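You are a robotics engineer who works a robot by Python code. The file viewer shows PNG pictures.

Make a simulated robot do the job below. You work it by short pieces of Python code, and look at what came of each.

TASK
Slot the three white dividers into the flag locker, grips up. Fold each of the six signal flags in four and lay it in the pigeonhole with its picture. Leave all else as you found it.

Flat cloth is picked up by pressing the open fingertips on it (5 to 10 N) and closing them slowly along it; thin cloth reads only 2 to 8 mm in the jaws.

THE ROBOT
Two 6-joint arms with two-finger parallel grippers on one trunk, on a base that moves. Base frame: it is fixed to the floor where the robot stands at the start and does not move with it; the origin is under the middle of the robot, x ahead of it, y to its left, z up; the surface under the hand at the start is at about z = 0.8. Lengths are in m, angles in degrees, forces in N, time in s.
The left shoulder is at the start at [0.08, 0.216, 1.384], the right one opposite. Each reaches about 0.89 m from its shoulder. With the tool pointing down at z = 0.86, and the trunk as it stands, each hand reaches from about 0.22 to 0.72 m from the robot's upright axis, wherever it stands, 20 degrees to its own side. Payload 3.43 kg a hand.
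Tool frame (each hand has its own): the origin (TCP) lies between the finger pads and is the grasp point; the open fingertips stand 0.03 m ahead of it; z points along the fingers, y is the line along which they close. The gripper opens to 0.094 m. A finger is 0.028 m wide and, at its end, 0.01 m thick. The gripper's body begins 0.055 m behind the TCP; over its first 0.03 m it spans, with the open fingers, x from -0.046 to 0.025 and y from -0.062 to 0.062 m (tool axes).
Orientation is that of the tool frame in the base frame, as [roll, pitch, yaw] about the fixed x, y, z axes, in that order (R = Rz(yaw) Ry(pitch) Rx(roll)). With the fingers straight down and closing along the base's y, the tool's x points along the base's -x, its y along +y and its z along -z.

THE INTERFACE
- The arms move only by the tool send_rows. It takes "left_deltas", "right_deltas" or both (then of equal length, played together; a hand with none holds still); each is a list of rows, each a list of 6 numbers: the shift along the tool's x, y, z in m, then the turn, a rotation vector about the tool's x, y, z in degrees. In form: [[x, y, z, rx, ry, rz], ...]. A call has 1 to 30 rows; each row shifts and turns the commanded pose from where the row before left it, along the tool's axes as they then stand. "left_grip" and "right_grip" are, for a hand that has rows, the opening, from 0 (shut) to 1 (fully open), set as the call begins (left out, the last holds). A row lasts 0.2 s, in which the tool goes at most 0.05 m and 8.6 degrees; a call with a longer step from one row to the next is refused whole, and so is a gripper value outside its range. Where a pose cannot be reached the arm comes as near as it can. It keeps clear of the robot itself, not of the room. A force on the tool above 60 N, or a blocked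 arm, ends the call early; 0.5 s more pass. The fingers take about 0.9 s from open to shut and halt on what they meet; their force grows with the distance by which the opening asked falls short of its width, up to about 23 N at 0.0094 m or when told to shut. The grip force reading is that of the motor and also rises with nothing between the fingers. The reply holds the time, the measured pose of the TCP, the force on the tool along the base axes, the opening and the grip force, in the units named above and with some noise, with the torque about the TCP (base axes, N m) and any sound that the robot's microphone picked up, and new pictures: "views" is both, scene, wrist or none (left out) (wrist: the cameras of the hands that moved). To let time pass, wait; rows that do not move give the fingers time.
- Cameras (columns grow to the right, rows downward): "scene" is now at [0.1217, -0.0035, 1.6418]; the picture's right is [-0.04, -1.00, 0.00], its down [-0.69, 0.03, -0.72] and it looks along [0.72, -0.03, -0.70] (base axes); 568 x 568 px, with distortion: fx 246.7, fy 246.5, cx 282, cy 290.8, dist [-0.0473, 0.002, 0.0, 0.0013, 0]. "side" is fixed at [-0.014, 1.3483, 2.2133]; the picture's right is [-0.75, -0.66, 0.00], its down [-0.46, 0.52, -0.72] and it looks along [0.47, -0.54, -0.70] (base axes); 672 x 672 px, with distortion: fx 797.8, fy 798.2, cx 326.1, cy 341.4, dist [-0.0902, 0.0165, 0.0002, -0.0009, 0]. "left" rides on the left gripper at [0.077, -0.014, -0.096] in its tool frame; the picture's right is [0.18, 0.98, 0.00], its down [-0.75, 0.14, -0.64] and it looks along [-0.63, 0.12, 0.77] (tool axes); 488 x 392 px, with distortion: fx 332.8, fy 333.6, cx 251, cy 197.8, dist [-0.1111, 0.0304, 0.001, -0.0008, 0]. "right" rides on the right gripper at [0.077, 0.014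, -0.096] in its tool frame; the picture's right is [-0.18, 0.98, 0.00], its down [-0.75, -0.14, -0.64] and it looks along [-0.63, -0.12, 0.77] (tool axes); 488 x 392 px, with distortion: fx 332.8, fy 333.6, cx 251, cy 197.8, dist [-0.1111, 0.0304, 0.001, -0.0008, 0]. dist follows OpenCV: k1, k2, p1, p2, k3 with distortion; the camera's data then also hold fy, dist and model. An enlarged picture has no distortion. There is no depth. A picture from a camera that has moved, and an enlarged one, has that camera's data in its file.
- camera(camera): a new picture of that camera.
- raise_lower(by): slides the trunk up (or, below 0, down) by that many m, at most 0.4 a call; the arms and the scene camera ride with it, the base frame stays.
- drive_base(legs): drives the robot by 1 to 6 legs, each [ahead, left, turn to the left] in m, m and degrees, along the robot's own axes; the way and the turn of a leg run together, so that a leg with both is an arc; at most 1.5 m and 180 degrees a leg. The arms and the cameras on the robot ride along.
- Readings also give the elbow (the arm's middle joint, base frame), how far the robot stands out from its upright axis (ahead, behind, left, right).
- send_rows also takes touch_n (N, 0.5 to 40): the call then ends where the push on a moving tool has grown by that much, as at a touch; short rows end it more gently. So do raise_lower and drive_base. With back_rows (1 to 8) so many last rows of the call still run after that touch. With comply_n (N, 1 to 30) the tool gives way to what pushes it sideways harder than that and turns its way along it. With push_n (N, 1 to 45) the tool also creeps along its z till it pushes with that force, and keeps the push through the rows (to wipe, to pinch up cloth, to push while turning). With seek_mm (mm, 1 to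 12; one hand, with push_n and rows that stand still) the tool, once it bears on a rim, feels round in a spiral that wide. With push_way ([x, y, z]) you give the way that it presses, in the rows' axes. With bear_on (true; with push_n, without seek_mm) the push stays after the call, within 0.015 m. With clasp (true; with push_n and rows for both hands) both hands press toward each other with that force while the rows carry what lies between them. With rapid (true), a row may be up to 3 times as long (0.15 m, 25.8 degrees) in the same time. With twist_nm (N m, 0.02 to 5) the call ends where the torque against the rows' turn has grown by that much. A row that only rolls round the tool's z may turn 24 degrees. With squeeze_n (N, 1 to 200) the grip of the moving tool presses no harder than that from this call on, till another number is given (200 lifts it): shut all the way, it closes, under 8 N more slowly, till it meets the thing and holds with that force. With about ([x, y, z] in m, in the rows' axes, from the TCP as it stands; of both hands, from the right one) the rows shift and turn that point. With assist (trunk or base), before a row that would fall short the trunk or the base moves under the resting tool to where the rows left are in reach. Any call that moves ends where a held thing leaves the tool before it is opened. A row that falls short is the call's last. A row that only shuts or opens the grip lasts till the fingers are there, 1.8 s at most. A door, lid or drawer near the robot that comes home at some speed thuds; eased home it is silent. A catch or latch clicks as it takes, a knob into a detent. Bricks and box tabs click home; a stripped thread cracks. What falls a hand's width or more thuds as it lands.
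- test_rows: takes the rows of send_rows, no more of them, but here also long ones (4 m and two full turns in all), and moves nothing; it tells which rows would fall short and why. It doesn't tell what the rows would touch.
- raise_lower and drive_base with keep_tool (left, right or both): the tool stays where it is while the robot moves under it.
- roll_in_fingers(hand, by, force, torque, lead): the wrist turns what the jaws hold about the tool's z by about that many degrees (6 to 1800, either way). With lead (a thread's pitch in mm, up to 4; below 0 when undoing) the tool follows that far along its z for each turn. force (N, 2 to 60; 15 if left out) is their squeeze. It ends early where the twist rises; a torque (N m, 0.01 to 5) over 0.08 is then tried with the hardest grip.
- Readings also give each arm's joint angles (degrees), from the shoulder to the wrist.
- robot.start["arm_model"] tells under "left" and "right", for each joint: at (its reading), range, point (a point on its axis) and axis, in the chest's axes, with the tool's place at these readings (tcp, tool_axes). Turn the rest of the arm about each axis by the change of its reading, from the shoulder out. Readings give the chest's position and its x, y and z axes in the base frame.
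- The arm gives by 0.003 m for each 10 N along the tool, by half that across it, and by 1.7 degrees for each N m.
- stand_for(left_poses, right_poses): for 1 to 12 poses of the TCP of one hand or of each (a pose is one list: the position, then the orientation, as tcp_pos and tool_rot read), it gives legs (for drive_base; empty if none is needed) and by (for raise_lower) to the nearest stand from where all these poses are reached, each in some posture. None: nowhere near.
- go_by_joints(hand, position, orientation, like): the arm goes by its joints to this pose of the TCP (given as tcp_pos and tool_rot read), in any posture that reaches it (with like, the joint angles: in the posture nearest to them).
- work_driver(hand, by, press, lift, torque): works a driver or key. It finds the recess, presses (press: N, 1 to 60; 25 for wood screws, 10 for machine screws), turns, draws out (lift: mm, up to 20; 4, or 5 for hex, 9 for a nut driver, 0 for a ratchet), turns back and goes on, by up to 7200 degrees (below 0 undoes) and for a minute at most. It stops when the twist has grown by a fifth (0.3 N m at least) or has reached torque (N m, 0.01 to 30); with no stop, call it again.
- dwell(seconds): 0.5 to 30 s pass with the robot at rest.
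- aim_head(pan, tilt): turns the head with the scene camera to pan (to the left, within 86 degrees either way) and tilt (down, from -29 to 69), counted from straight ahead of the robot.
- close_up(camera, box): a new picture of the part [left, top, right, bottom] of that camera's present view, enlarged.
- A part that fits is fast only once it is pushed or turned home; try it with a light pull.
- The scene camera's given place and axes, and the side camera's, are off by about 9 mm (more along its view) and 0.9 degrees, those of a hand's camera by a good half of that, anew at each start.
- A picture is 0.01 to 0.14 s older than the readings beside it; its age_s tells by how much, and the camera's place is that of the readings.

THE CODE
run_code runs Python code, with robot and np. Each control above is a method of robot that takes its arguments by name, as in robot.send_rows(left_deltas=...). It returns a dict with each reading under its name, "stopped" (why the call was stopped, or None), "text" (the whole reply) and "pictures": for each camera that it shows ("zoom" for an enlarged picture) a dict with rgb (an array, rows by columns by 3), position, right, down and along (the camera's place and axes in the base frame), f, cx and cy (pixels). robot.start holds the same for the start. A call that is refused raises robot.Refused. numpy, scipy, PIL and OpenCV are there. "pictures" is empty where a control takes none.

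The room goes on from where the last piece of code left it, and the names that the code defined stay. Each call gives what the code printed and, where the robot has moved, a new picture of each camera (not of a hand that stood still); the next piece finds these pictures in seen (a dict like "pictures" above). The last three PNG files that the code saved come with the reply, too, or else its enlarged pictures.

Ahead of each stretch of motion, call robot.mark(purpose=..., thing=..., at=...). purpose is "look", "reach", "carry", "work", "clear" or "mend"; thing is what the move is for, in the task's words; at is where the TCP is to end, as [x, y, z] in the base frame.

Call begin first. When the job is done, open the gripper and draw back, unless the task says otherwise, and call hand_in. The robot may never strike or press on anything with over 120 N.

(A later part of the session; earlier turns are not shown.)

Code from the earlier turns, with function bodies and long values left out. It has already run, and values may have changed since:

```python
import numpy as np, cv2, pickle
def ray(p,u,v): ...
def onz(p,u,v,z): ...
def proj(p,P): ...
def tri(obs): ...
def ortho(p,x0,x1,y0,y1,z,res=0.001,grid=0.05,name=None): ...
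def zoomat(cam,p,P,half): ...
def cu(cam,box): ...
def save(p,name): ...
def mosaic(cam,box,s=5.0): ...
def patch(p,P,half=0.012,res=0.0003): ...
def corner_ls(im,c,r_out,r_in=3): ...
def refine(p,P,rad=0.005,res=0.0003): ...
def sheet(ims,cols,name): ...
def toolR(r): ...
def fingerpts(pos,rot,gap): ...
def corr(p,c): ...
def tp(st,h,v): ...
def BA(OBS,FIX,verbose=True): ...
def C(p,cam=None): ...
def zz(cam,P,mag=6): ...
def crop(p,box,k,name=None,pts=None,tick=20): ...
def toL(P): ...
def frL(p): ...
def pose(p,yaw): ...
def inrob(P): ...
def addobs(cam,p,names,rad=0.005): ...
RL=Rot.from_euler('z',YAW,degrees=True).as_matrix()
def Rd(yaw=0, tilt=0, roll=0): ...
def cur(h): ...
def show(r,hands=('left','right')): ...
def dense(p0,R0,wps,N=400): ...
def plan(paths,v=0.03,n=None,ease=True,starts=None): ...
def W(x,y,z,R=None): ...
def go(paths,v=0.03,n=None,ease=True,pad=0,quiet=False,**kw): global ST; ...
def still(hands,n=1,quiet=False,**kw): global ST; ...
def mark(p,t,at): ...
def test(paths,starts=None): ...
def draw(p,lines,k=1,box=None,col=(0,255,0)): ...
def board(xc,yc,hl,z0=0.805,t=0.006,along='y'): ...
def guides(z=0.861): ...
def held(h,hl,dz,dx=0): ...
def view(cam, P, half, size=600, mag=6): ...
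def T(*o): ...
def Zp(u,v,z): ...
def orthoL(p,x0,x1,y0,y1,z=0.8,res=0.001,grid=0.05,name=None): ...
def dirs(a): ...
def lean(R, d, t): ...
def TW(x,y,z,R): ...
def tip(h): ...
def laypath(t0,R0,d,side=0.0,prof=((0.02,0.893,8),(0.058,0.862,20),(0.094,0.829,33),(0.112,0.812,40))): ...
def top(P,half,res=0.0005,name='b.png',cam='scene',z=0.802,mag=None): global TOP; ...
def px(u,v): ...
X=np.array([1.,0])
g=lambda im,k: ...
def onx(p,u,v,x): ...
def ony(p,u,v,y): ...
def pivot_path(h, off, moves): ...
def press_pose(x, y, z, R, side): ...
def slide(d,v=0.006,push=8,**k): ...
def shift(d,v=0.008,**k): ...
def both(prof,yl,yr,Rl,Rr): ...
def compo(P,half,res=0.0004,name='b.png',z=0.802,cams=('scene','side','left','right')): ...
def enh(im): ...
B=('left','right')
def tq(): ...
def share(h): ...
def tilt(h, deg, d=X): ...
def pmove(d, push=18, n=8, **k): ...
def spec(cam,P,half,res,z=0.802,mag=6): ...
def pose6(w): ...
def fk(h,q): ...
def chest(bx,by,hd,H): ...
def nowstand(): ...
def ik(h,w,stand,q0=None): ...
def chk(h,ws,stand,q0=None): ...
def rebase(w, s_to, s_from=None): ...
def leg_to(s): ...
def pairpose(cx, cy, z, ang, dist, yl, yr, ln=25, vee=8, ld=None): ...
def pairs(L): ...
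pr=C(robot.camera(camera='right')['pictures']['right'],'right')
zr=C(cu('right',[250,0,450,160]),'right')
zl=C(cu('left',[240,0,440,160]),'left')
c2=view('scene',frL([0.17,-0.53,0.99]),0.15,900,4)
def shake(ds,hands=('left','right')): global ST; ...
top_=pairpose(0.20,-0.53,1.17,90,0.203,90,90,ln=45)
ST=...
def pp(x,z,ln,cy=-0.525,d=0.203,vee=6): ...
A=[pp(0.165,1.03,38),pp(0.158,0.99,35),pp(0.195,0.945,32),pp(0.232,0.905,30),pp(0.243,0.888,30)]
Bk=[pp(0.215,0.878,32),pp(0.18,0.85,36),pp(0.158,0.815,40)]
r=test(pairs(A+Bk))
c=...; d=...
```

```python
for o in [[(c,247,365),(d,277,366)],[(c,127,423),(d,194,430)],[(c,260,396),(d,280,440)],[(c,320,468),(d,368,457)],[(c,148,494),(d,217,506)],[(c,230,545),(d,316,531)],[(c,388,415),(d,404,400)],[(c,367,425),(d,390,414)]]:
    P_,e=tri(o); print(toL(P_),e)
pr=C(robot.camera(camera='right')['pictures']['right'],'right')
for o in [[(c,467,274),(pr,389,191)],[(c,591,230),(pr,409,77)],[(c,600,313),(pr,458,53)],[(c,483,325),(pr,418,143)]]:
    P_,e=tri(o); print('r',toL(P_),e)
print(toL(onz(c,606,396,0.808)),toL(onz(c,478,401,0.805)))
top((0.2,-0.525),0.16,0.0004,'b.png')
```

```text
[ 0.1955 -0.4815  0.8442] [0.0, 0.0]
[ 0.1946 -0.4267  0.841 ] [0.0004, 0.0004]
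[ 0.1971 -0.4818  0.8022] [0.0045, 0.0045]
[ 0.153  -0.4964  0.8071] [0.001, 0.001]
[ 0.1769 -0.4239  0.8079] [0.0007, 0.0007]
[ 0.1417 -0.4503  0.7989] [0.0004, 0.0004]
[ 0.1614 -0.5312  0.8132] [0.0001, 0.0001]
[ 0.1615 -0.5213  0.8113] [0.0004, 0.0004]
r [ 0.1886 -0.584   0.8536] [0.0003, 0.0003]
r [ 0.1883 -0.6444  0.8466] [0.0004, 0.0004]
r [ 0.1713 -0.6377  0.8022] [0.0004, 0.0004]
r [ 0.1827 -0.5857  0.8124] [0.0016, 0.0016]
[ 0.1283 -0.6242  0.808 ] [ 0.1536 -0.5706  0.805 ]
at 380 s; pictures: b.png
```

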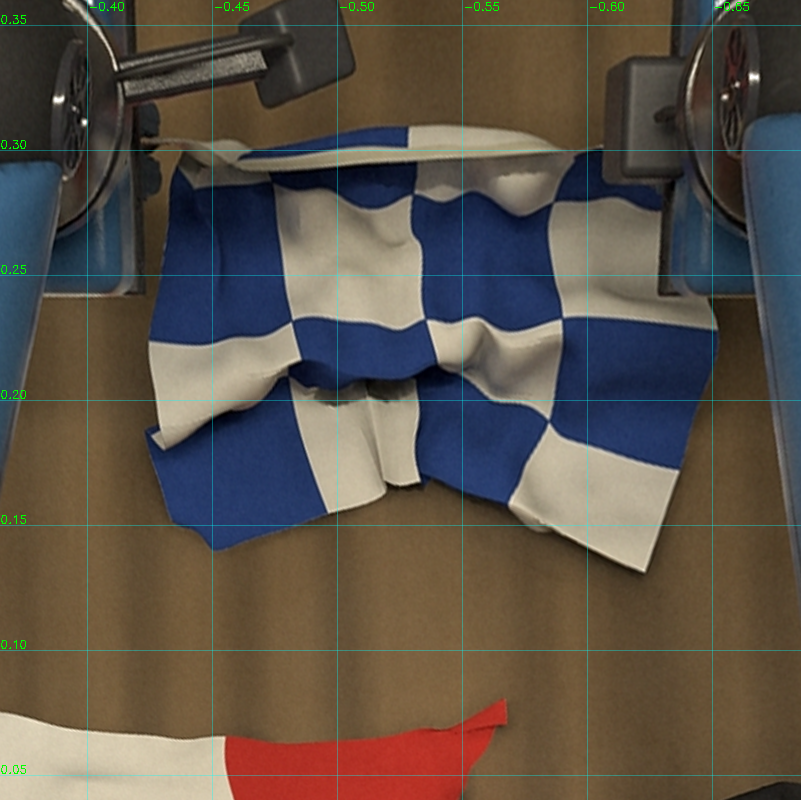

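```python
S2=(-0.385,-0.475,-4,1.29)
F2=[pp(0.28,0.862,22),pp(0.31,0.835,14),pp(0.322,0.815,10)]
for h in B: chk(h,[cur(h)]+pairs(F2)[h],S2)
for h,y,yw in (('left',-0.44,-90),('right',-0.60,90)): chk(h,[W(0.2,y,0.831,Rd(yw)),W(0.28,y,0.831,Rd(yw)),W(0.22,y,0.94,Rd(yw))],S2,[-20,30,0,60,0,-90,yw*-0.8 if h=='right' else -70])
mark('work','checked flag (N): lay it out flat',toL(cur('left')[0]))
lg=leg_to(S2); a=np.radians(lg[2]/2); lg=[lg[0]*np.cos(a)+lg[1]*np.sin(a),-lg[0]*np.sin(a)+lg[1]*np.cos(a),lg[2]]; print(lg)
ST=robot.drive_base(legs=[[float(x) for x in lg]],keep_tool='both'); show(ST); print(nowstand(),tip('left'),tip('right'))
```

```text
left [ 0.227 -0.42   0.914] J [-14.  18. 104.  -3. -91. 105.] err 0.000 0.0 elbow [-0.15 -0.31  0.96]
left [ 0.269 -0.42   0.89 ] J [-11.  27.  87.   0. -91. 104.] err 0.000 0.0 elbow [-0.1  -0.32  0.98]
left [ 0.303 -0.42   0.864] J [-10.  36.  68.   3. -89. 103.] err 0.000 0.0 elbow [-0.05 -0.32  1.02]
left [ 0.317 -0.42   0.844] J [ -9.  41.  56.   4. -86. 103.] err 0.000 0.0 elbow [-0.03 -0.33  1.04]
right [ 0.228 -0.629  0.914] J [-10.  20. 101.   3. -90. -85.] err 0.000 0.0 elbow [-0.17 -0.68  0.96]
right [ 0.269 -0.63   0.89 ] J [ -9.  29.  84.   4. -90. -85.] err 0.000 0.0 elbow [-0.11 -0.68  0.99]
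right [ 0.303 -0.63   0.864] J [ -8.  39.  63.   5. -88. -86.] err 0.000 0.0 elbow [-0.06 -0.68  1.03]
right [ 0.317 -0.63   0.844] J [ -8.  46.  48.   5. -83. -86.] err 0.000 0.0 elbow [-0.04 -0.67  1.06]
left [ 0.2   -0.44   0.831] J [ -16.   28.   77.   -0. -105.  -70.] err 0.000 0.0 elbow [-0.1  -0.33  0.99]
left [ 0.28  -0.44   0.831] J [-13.  44.  50.  -0. -93. -73.] err 0.000 0.0 elbow [-0.03 -0.35  1.05]
left [ 0.22 -0.44  0.94] J [ -15.   33.   88.   -0. -115.  -71.] err 0.005 6.0 elbow [-0.07 -0.34  1.01]
right [ 0.2   -0.6    0.831] J [ -14.   30.   74.    0. -104.  -80.] err 0.000 0.0 elbow [-0.11 -0.66  0.99]
right [ 0.28  -0.6    0.831] J [-13.  47.  44.   0. -91. -81.] err 0.000 0.0 elbow [-0.03 -0.65  1.07]
right [ 0.22 -0.6   0.94] J [ -14.   36.   84.    0. -115.  -80.] err 0.004 4.5 elbow [-0.08 -0.65  1.02]
[np.float64(0.024606817458444733), np.float64(0.004426081615043121), 19.68424248005494]
t=383.8 stop=None H=1.450 base=[0.3794, 0.173, -7.1]
 left L=[ 0.2272 -0.4185  0.9139] rot=[-149.8, -5.4, -96.4] F=[-1.3, 1.7, -1.2] gap=0.0060 gf=22.9 J=[-13.4, 12.8, 0.0, 81.2, -2.8, -63.5, 106.2]
 right L=[ 0.2278 -0.6274  0.9138] rot=[-149.7, 5.3, -89.9] F=[0.4, 2.8, -0.4] gap=0.0016 gf=22.6 J=[-9.9, 15.0, 0.0, 78.2, 3.6, -62.7, -86.6]
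(np.float64(-0.38533515794962925), np.float64(-0.47487462888873805), np.float64(-3.984242480054938), np.float64(1.4500999999999997)) [ 0.2421 -0.4218  0.8881] [ 0.2427 -0.6241  0.888 ]
at 384 s; pictures: scene, side
```

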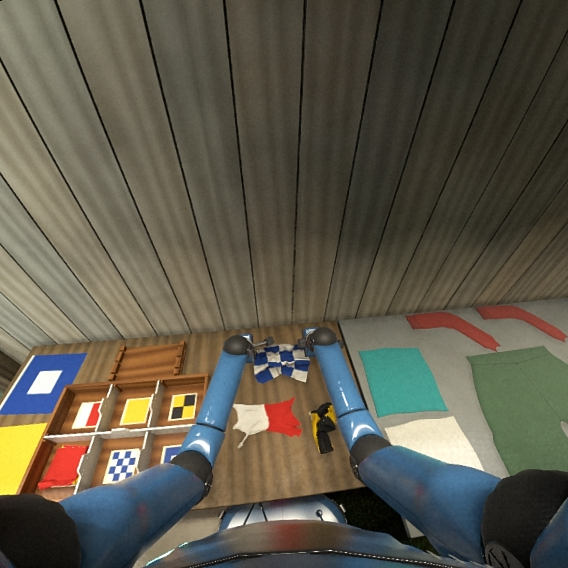

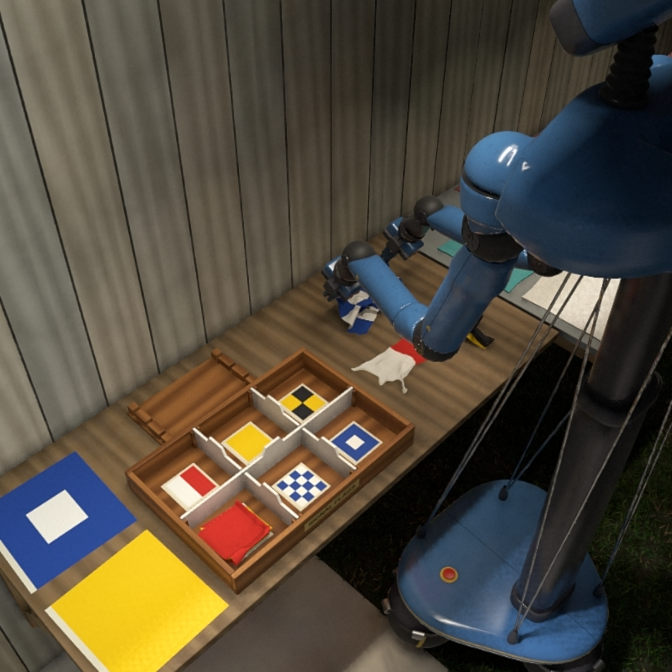

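```python
ST=robot.raise_lower(by=-0.12,keep_tool='both'); print(nowstand(),tip('left'),tip('right'))
F2=[pp(0.28,0.868,22,cy=-0.52),pp(0.312,0.84,14,cy=-0.518),pp(0.325,0.816,8,cy=-0.518)]
r=test(pairs(F2))
if r['text'].startswith('every'):
    mark('work','checked flag (N): lay it out flat',toL(F2[-1]['left'][0]))
    go(pairs(F2),v=0.016)
    compo((0.24,-0.52),0.16,0.0006,'b.png')
```

```text
(np.float64(-0.38523530577365167), np.float64(-0.4748691935458285), np.float64(-3.984242480054938), np.float64(1.3297999999999999)) [ 0.2421 -0.4218  0.8879] [ 0.2428 -0.6244  0.889 ]
every row is in reach
t=391.9 stop=None H=1.330 base=[0.3794, 0.1729, -7.1]
 left L=[ 0.3205 -0.4136  0.8459] rot=[-171.7, -6.1, -94.0] F=[0.0, 1.3, -0.2] gap=0.0056 gf=23.7 J=[-8.3, 44.2, 0.0, 43.7, 4.3, -78.5, 101.4]
 right L=[ 0.3211 -0.6229  0.845 ] rot=[-171.9, 6.1, -92.2] F=[0.5, 0.5, 1.0] gap=0.0016 gf=22.9 J=[-8.7, 52.0, 0.0, 28.4, 5.8, -72.0, -87.1]
left joints allow a turn about the tool's z of: [270.0, -70.0]
right joints allow a turn about the tool's z of: [260.0, -80.0]
at 393 s; pictures: scene, right, left, side, b.png
```

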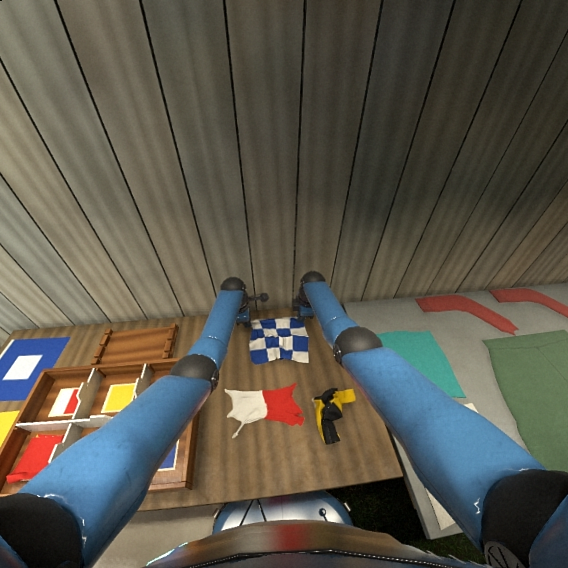

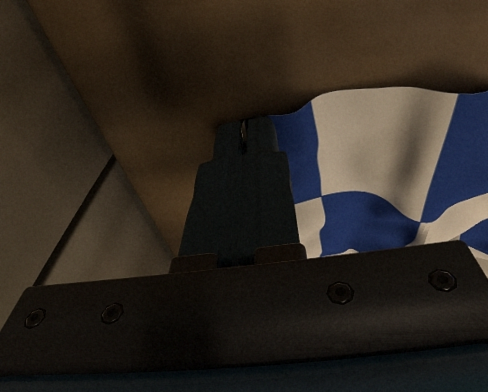

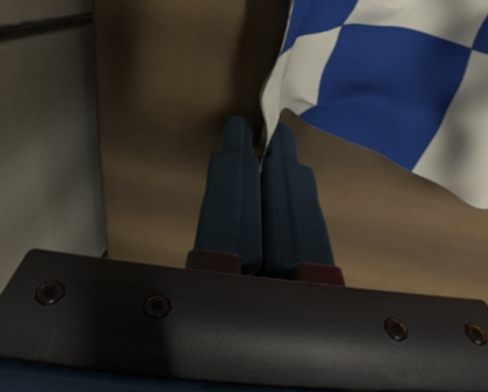

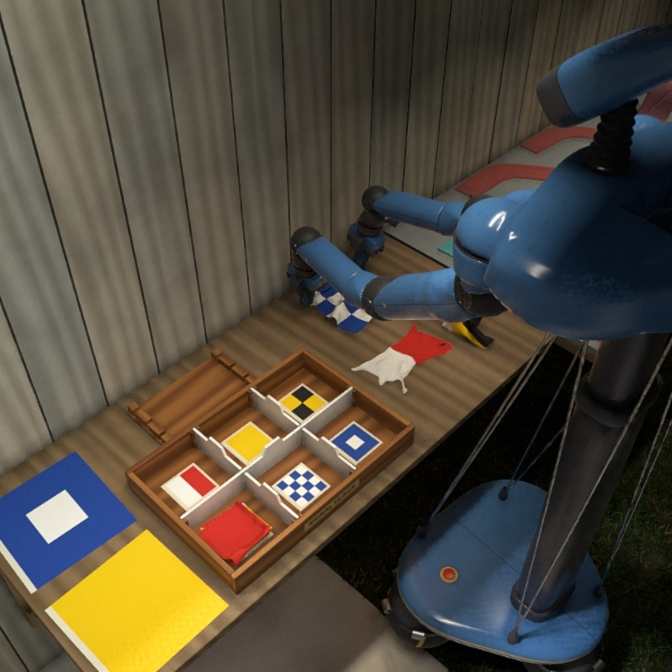

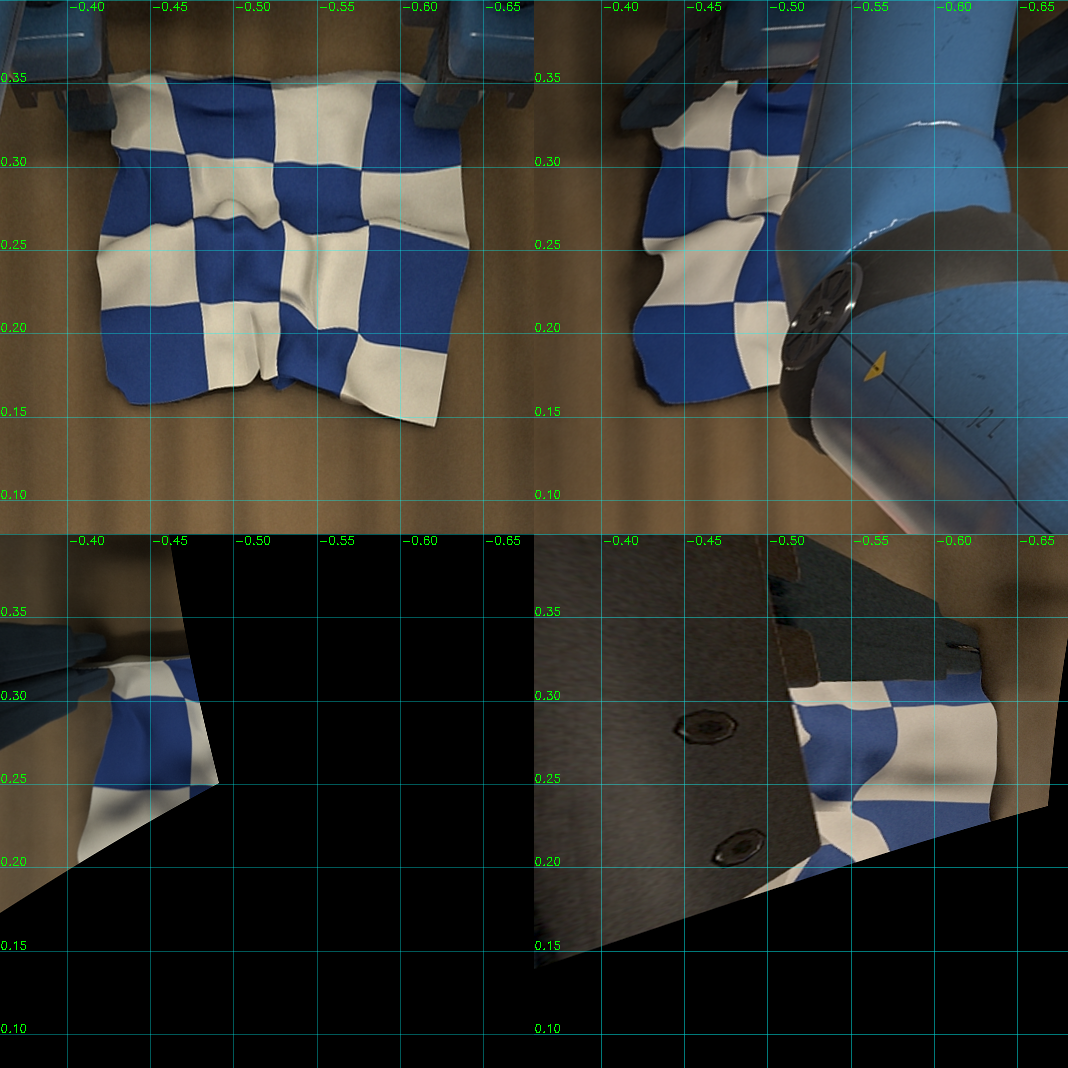

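```python
mark('clear','checked flag (N)',[0.335,-0.41,0.88])
go(pairs([pp(0.338,0.809,6,cy=-0.518,d=0.205)]),n=4,quiet=True,left_grip=0.22,right_grip=0.22)
P={'left':[TW(0.34,-0.405,0.85,lean(Rd(90),X,6)),TW(0.30,-0.41,0.875,Rd(90)),TW(0.225,-0.43,0.865,Rd(90))],
   'right':[TW(0.34,-0.63,0.85,lean(Rd(90),X,6)),TW(0.30,-0.63,0.875,Rd(90)),TW(0.225,-0.625,0.865,Rd(90))]}
r=test(P)
if r['text'].startswith('every'):
    go(P,v=0.025)
    compo((0.24,-0.52),0.16,0.0006,'b.png')
    c=view('scene',frL([0.25,-0.52,0.81]),0.14,700,5); d=view('side',frL([0.25,-0.52,0.81]),0.14,700,6)
    sheet([c['rgb'],d['rgb']],2,'a.png')
```

```text
every row is in reach
t=394.9 stop=None H=1.331 base=[0.3794, 0.1729, -7.1]
 left L=[ 0.3337 -0.4096  0.8529] rot=[-173.1, -4.5, -93.8] F=[-0.5, 2.6, -2.4] gap=0.0206 gf=0.0 J=[-8.0, 50.0, 0.0, 34.0, 3.1, -76.3, 101.1]
 right L=[ 0.3275 -0.6244  0.8491] rot=[-172.7, 5.2, -92.3] F=[0.2, -1.0, 0.1] gap=0.0206 gf=0.1 J=[-8.8, 59.3, 0.0, 14.1, 5.1, -65.8, -87.5]
right hand out of reach, approached as far as the arm can: row 1 (row 1: the arm is stretched; short by 0.006 m and 1.0 degrees)
left joints allow a turn about the tool's z of: [270.0, -70.0]
right joints allow a turn about the tool's z of: [260.0, -80.0]
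at 395 s; pictures: scene, right, left, side, b.png, a.png
```

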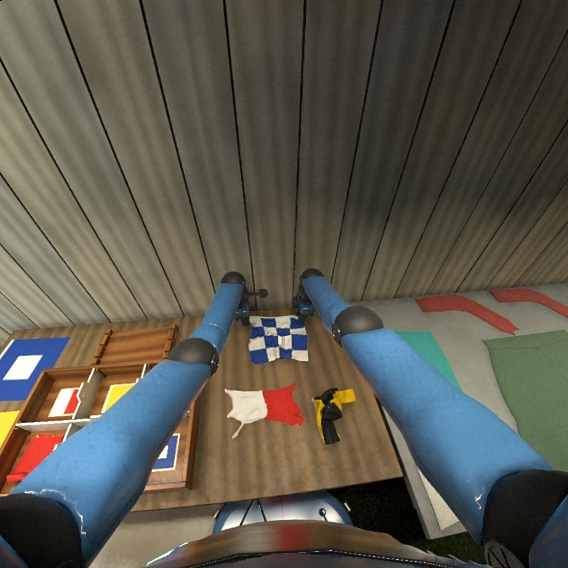

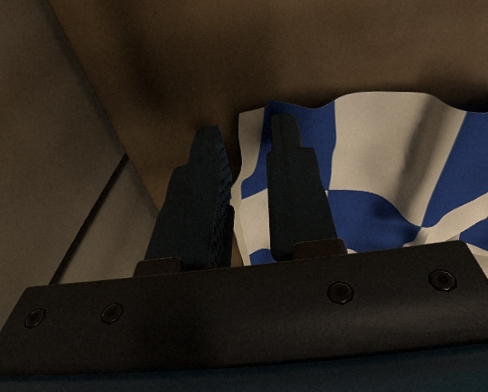

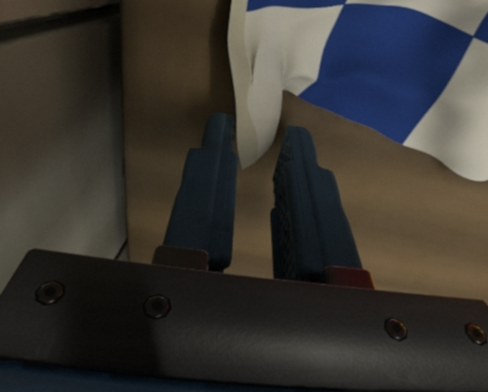

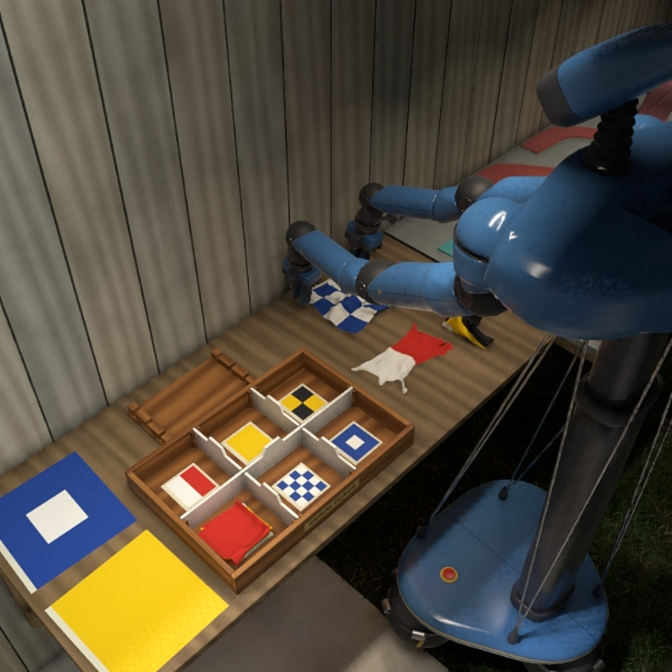

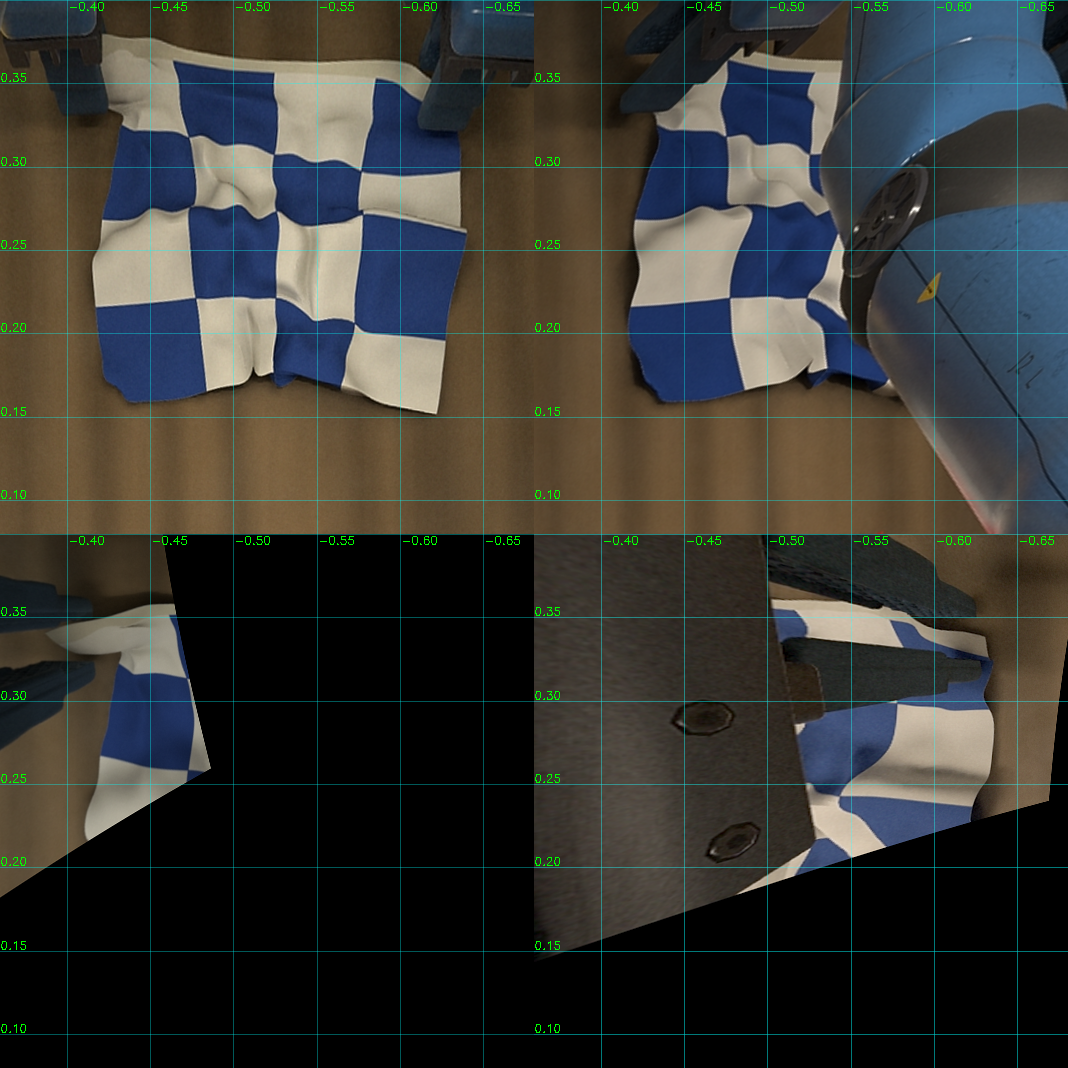

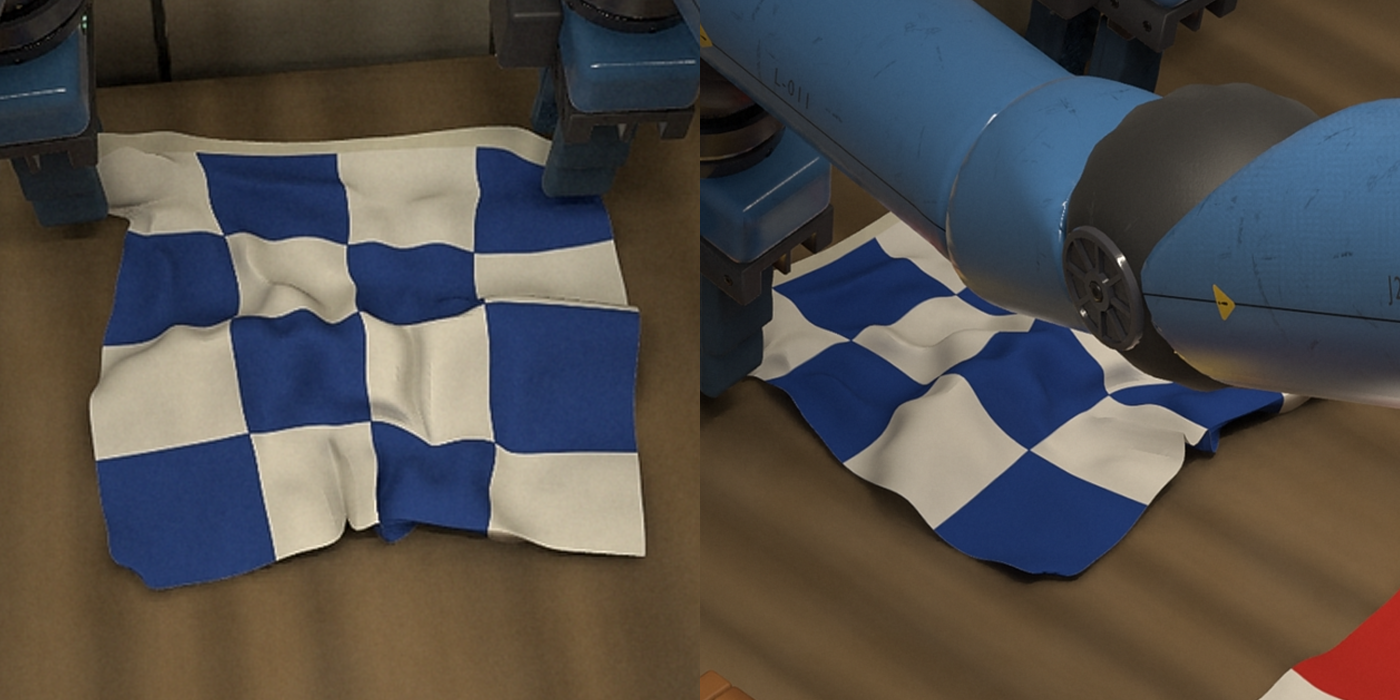

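```python
P={'left':[TW(0.332,-0.405,0.85,lean(Rd(90),X,6)),TW(0.29,-0.42,0.868,Rd(90)),TW(0.252,-0.438,0.85,Rd(90))],
   'right':[TW(0.322,-0.625,0.85,lean(Rd(90),X,6)),TW(0.285,-0.62,0.868,Rd(90)),TW(0.25,-0.614,0.85,Rd(90))]}
r=test(P)
if r['text'].startswith('every'):
    mark('work','checked flag (N): smooth it flat',[0.252,-0.438,0.831])
    go(P,v=0.02,left_grip=0.68,right_grip=0.68)
    Rv=lean(Rd(90),-X,0.3)
    if not ST['stopped']:
        go({'left':[W(0.252,-0.440,0.834,Rv)],'right':[W(0.25,-0.614,0.834,Rv)]},v=0.012,quiet=True)
        still(B,6,push_n=11); share('left'); share('right')
    compo((0.24,-0.52),0.16,0.0006,'b.png')
```

```text
every row is in reach
t=397.1 stop=None H=1.330 base=[0.3794, 0.1729, -7.1]
 left L=[ 0.2522 -0.4382  0.8802] rot=[179.9, 0.2, -93.1] F=[1.5, 0.9, -0.7] gap=0.0638 gf=0.0 J=[-13.7, 37.7, 0.0, 62.4, -0.1, -100.3, 107.7]
 right L=[ 0.249  -0.6137  0.8791] rot=[-180.0, 0.0, -93.3] F=[0.7, -2.9, -0.7] gap=0.0640 gf=0.0 J=[-12.2, 38.9, 0.0, 60.2, 0.0, -99.1, -81.6]
left joints allow a turn about the tool's z of: [280.0, -60.0]
right joints allow a turn about the tool's z of: [250.0, -90.0]
t=400.0 stop=None H=1.330 base=[0.3794, 0.1729, -7.1]
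 left L=[ 0.252  -0.4399  0.8309] rot=[180.0, -0.2, -93.1] F=[0.2, 1.3, 12.0] gap=0.0636 gf=0.1 J=[-13.7, 38.4, 0.0, 52.1, 0.2, -90.6, 107.8]
 right L=[ 0.2498 -0.6136  0.8309] rot=[179.9, 0.0, -93.3] F=[-0.7, 1.2, 10.9] gap=0.0636 gf=0.0 J=[-12.1, 40.1, 0.0, 48.9, 0.0, -89.2, -81.7]
left_mean force: [-0.55, 1.1, 8.57]
right_mean force: [-0.88, 1.32, 7.19]
left joints allow a turn about the tool's z of: [280.0, -60.0]
right joints allow a turn about the tool's z of: [250.0, -90.0]
left F [ 0.2  1.3 12. ] M [ 0.05 -0.04 -0.01] centre of load x 0.0028 y 0.0009  half span 0.0368
right F [-0.7  1.2 10.9] M [-0.35 -0.1  -0.09] centre of load x 0.0111 y -0.0354  half span 0.0368
at 400 s; pictures: scene, right, left, side, b.png
```

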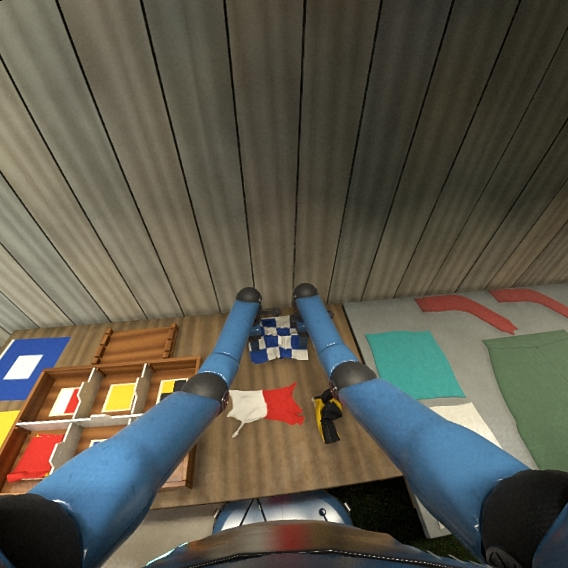

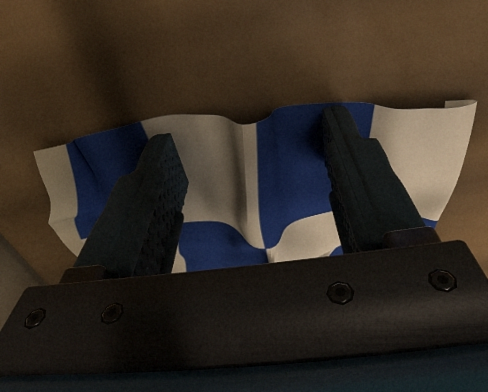

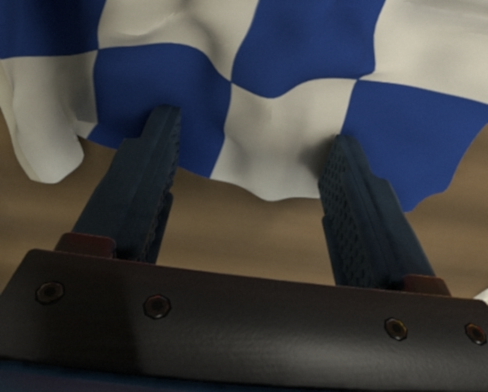

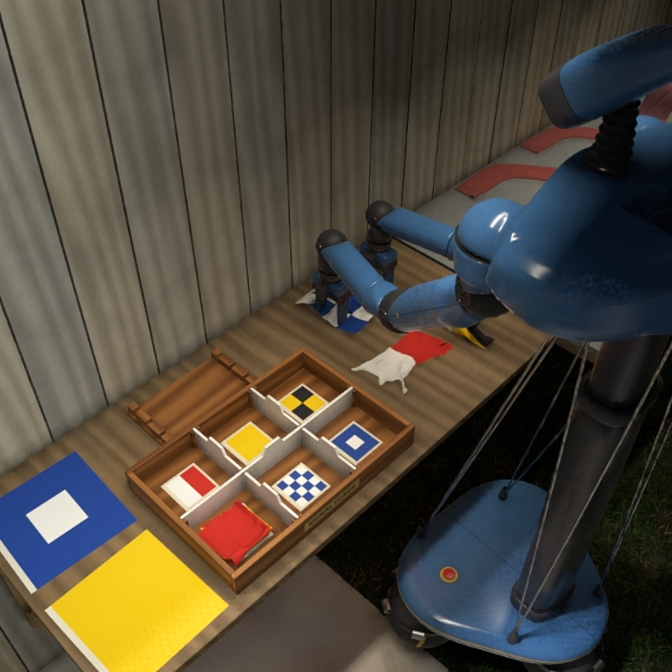

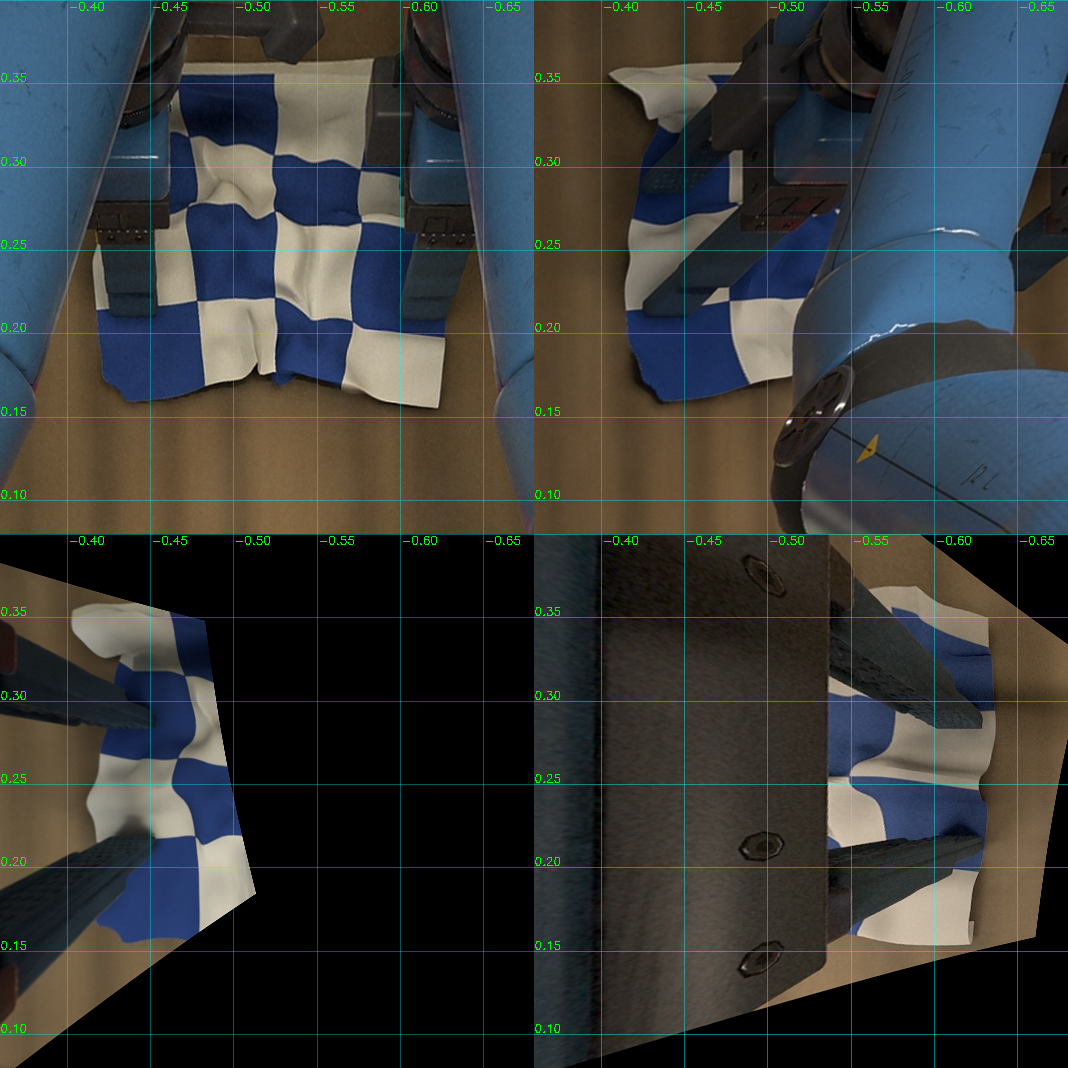

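```python
slide({'left':(-0.022,0.022),'right':(-0.022,-0.006)},push=11,n=8,left_grip=0.88,right_grip=0.97); share('left'); share('right')
compo((0.22,-0.52),0.16,0.0006,'b.png')
```

```text
t=402.0 stop=None H=1.330 base=[0.3794, 0.1729, -7.1]
 left L=[ 0.2307 -0.4198  0.8309] rot=[179.9, -0.4, -93.1] F=[2.8, -2.8, 8.8] gap=0.0816 gf=0.0 J=[-12.3, 32.5, 0.0, 62.5, 0.4, -95.1, 106.4]
 right L=[ 0.2304 -0.6189  0.8308] rot=[180.0, 0.1, -93.3] F=[7.5, 3.2, 11.8] gap=0.0908 gf=0.1 J=[-11.8, 35.2, 0.0, 57.8, 0.2, -93.1, -82.0]
left joints allow a turn about the tool's z of: [270.0, -60.0]
right joints allow a turn about the tool's z of: [250.0, -90.0]
left F [ 2.8 -2.8  8.8] M [ 0.08  0.1  -0.05] centre of load x -0.0209 y 0.0186  half span 0.0458
right F [ 7.5  3.2 11.8] M [-0.2   0.5  -0.13] centre of load x -0.0614 y -0.0251  half span 0.0504
code2:31: RuntimeWarning: overflow encountered in cast
  uv=proj(p,np.stack([X.ravel(),Y.ravel(),np.full(X.size,z)],1)).astype(np.float32)
at 402 s; pictures: scene, right, left, side, b.png
```

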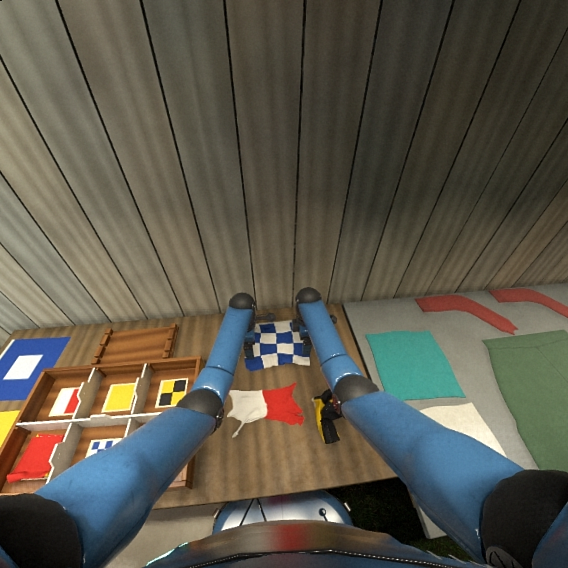

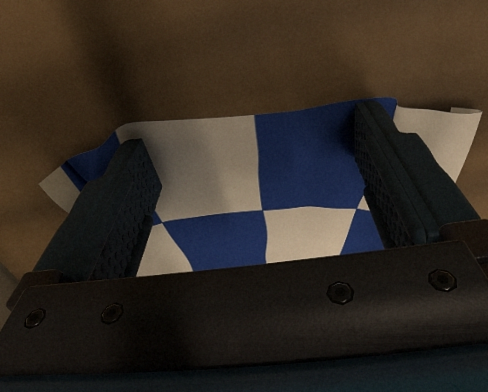

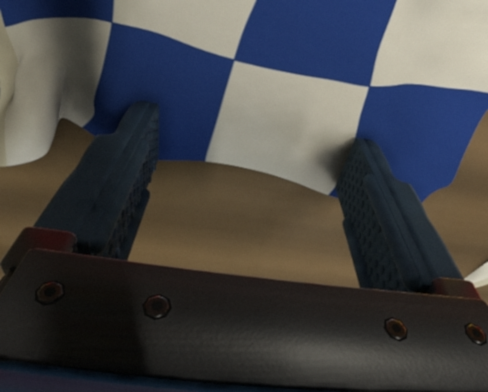

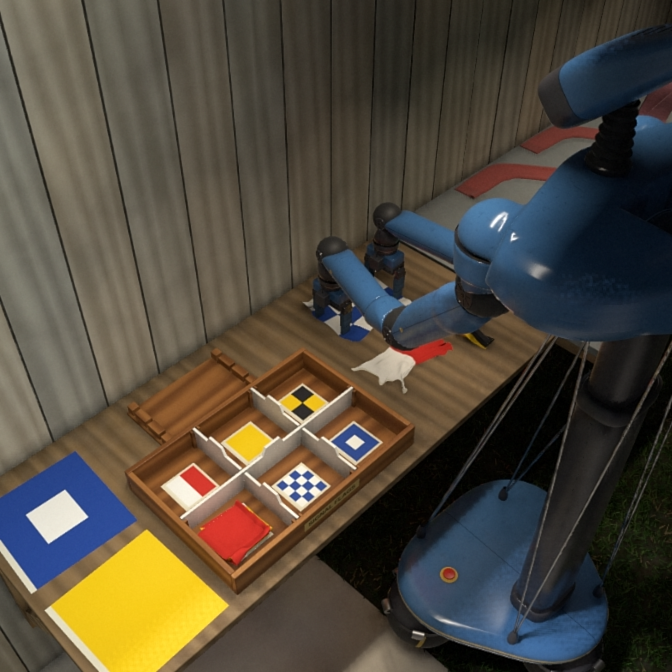

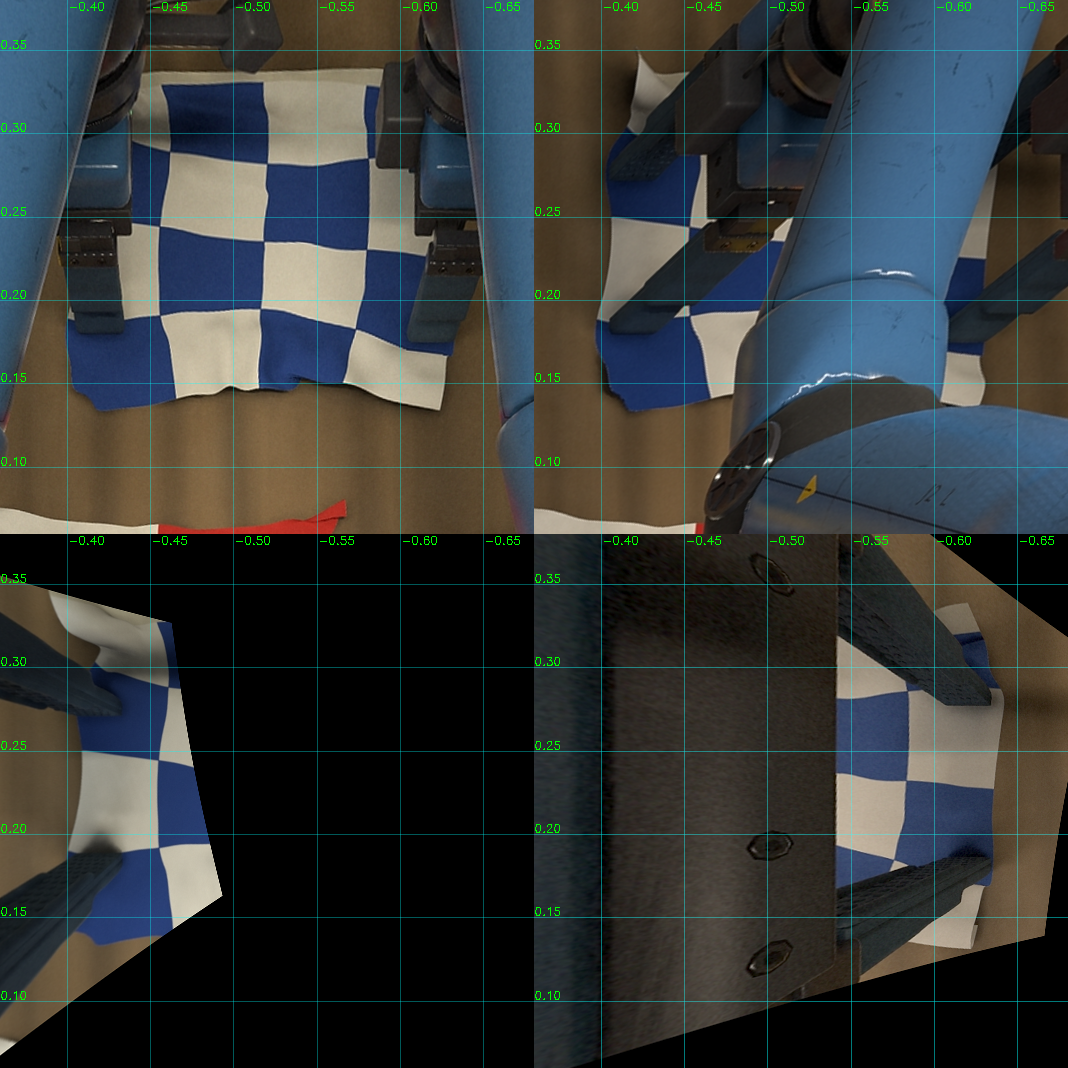

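```python
mark('reach','checked flag (N): middle line, for the first fold',[0.24,-0.422,0.831])
Rv=lean(Rd(90),-X,0.2)
go({'left':[W(0.231,-0.42,0.845,None),W(0.239,-0.422,0.848,Rv)],'right':[W(0.231,-0.619,0.845,None),W(0.238,-0.617,0.848,Rv)]},v=0.008,quiet=True)
compo((0.22,-0.52),0.16,0.0006,'a.png')
go({'left':[W(0.24,-0.422,0.834,Rv)],'right':[W(0.238,-0.617,0.834,Rv)]},n=3,quiet=True,left_grip=0.72,right_grip=0.72)
still(B,4,push_n=7,quiet=True); share('left'); share('right')
still(B,3,push_n=7,left_grip=0.5,right_grip=0.5,squeeze_n=7.5)
c=view('scene',frL([0.24,-0.52,0.81]),0.14,700,5); d=view('side',frL([0.24,-0.52,0.81]),0.14,700,6)
sheet([c['rgb'],d['rgb']],2,'b.png')
```

```text
left F [-1.2  2.6  6.9] M [-0.18  0.03  0.06] centre of load x 0.0009 y -0.0374  half span 0.0388
right F [ 0.8 -1.1  7.3] M [-0.03  0.02 -0.15] centre of load x -0.0060 y 0.0004  half span 0.0388
t=407.9 stop=None H=1.330 base=[0.3794, 0.1729, -7.1]
 left L=[ 0.2392 -0.4221  0.8309] rot=[180.0, -0.1, -93.1] F=[-0.3, 2.5, 6.5] gap=0.0464 gf=0.5 J=[-12.4, 34.3, 0.0, 59.4, 0.1, -93.8, 106.5]
 right L=[ 0.2376 -0.6169  0.8309] rot=[179.9, 0.2, -93.0] F=[-0.4, 1.5, 7.0] gap=0.0452 gf=0.0 J=[-11.9, 36.9, 0.0, 54.9, 0.2, -91.9, -82.2]
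left_mean force: [-0.28, 2.5, 6.54]
right_mean force: [-0.31, 1.58, 6.96]
left joints allow a turn about the tool's z of: [270.0, -60.0]
right joints allow a turn about the tool's z of: [250.0, -90.0]
at 408 s; pictures: scene, right, left, side, a.png, b.png
```

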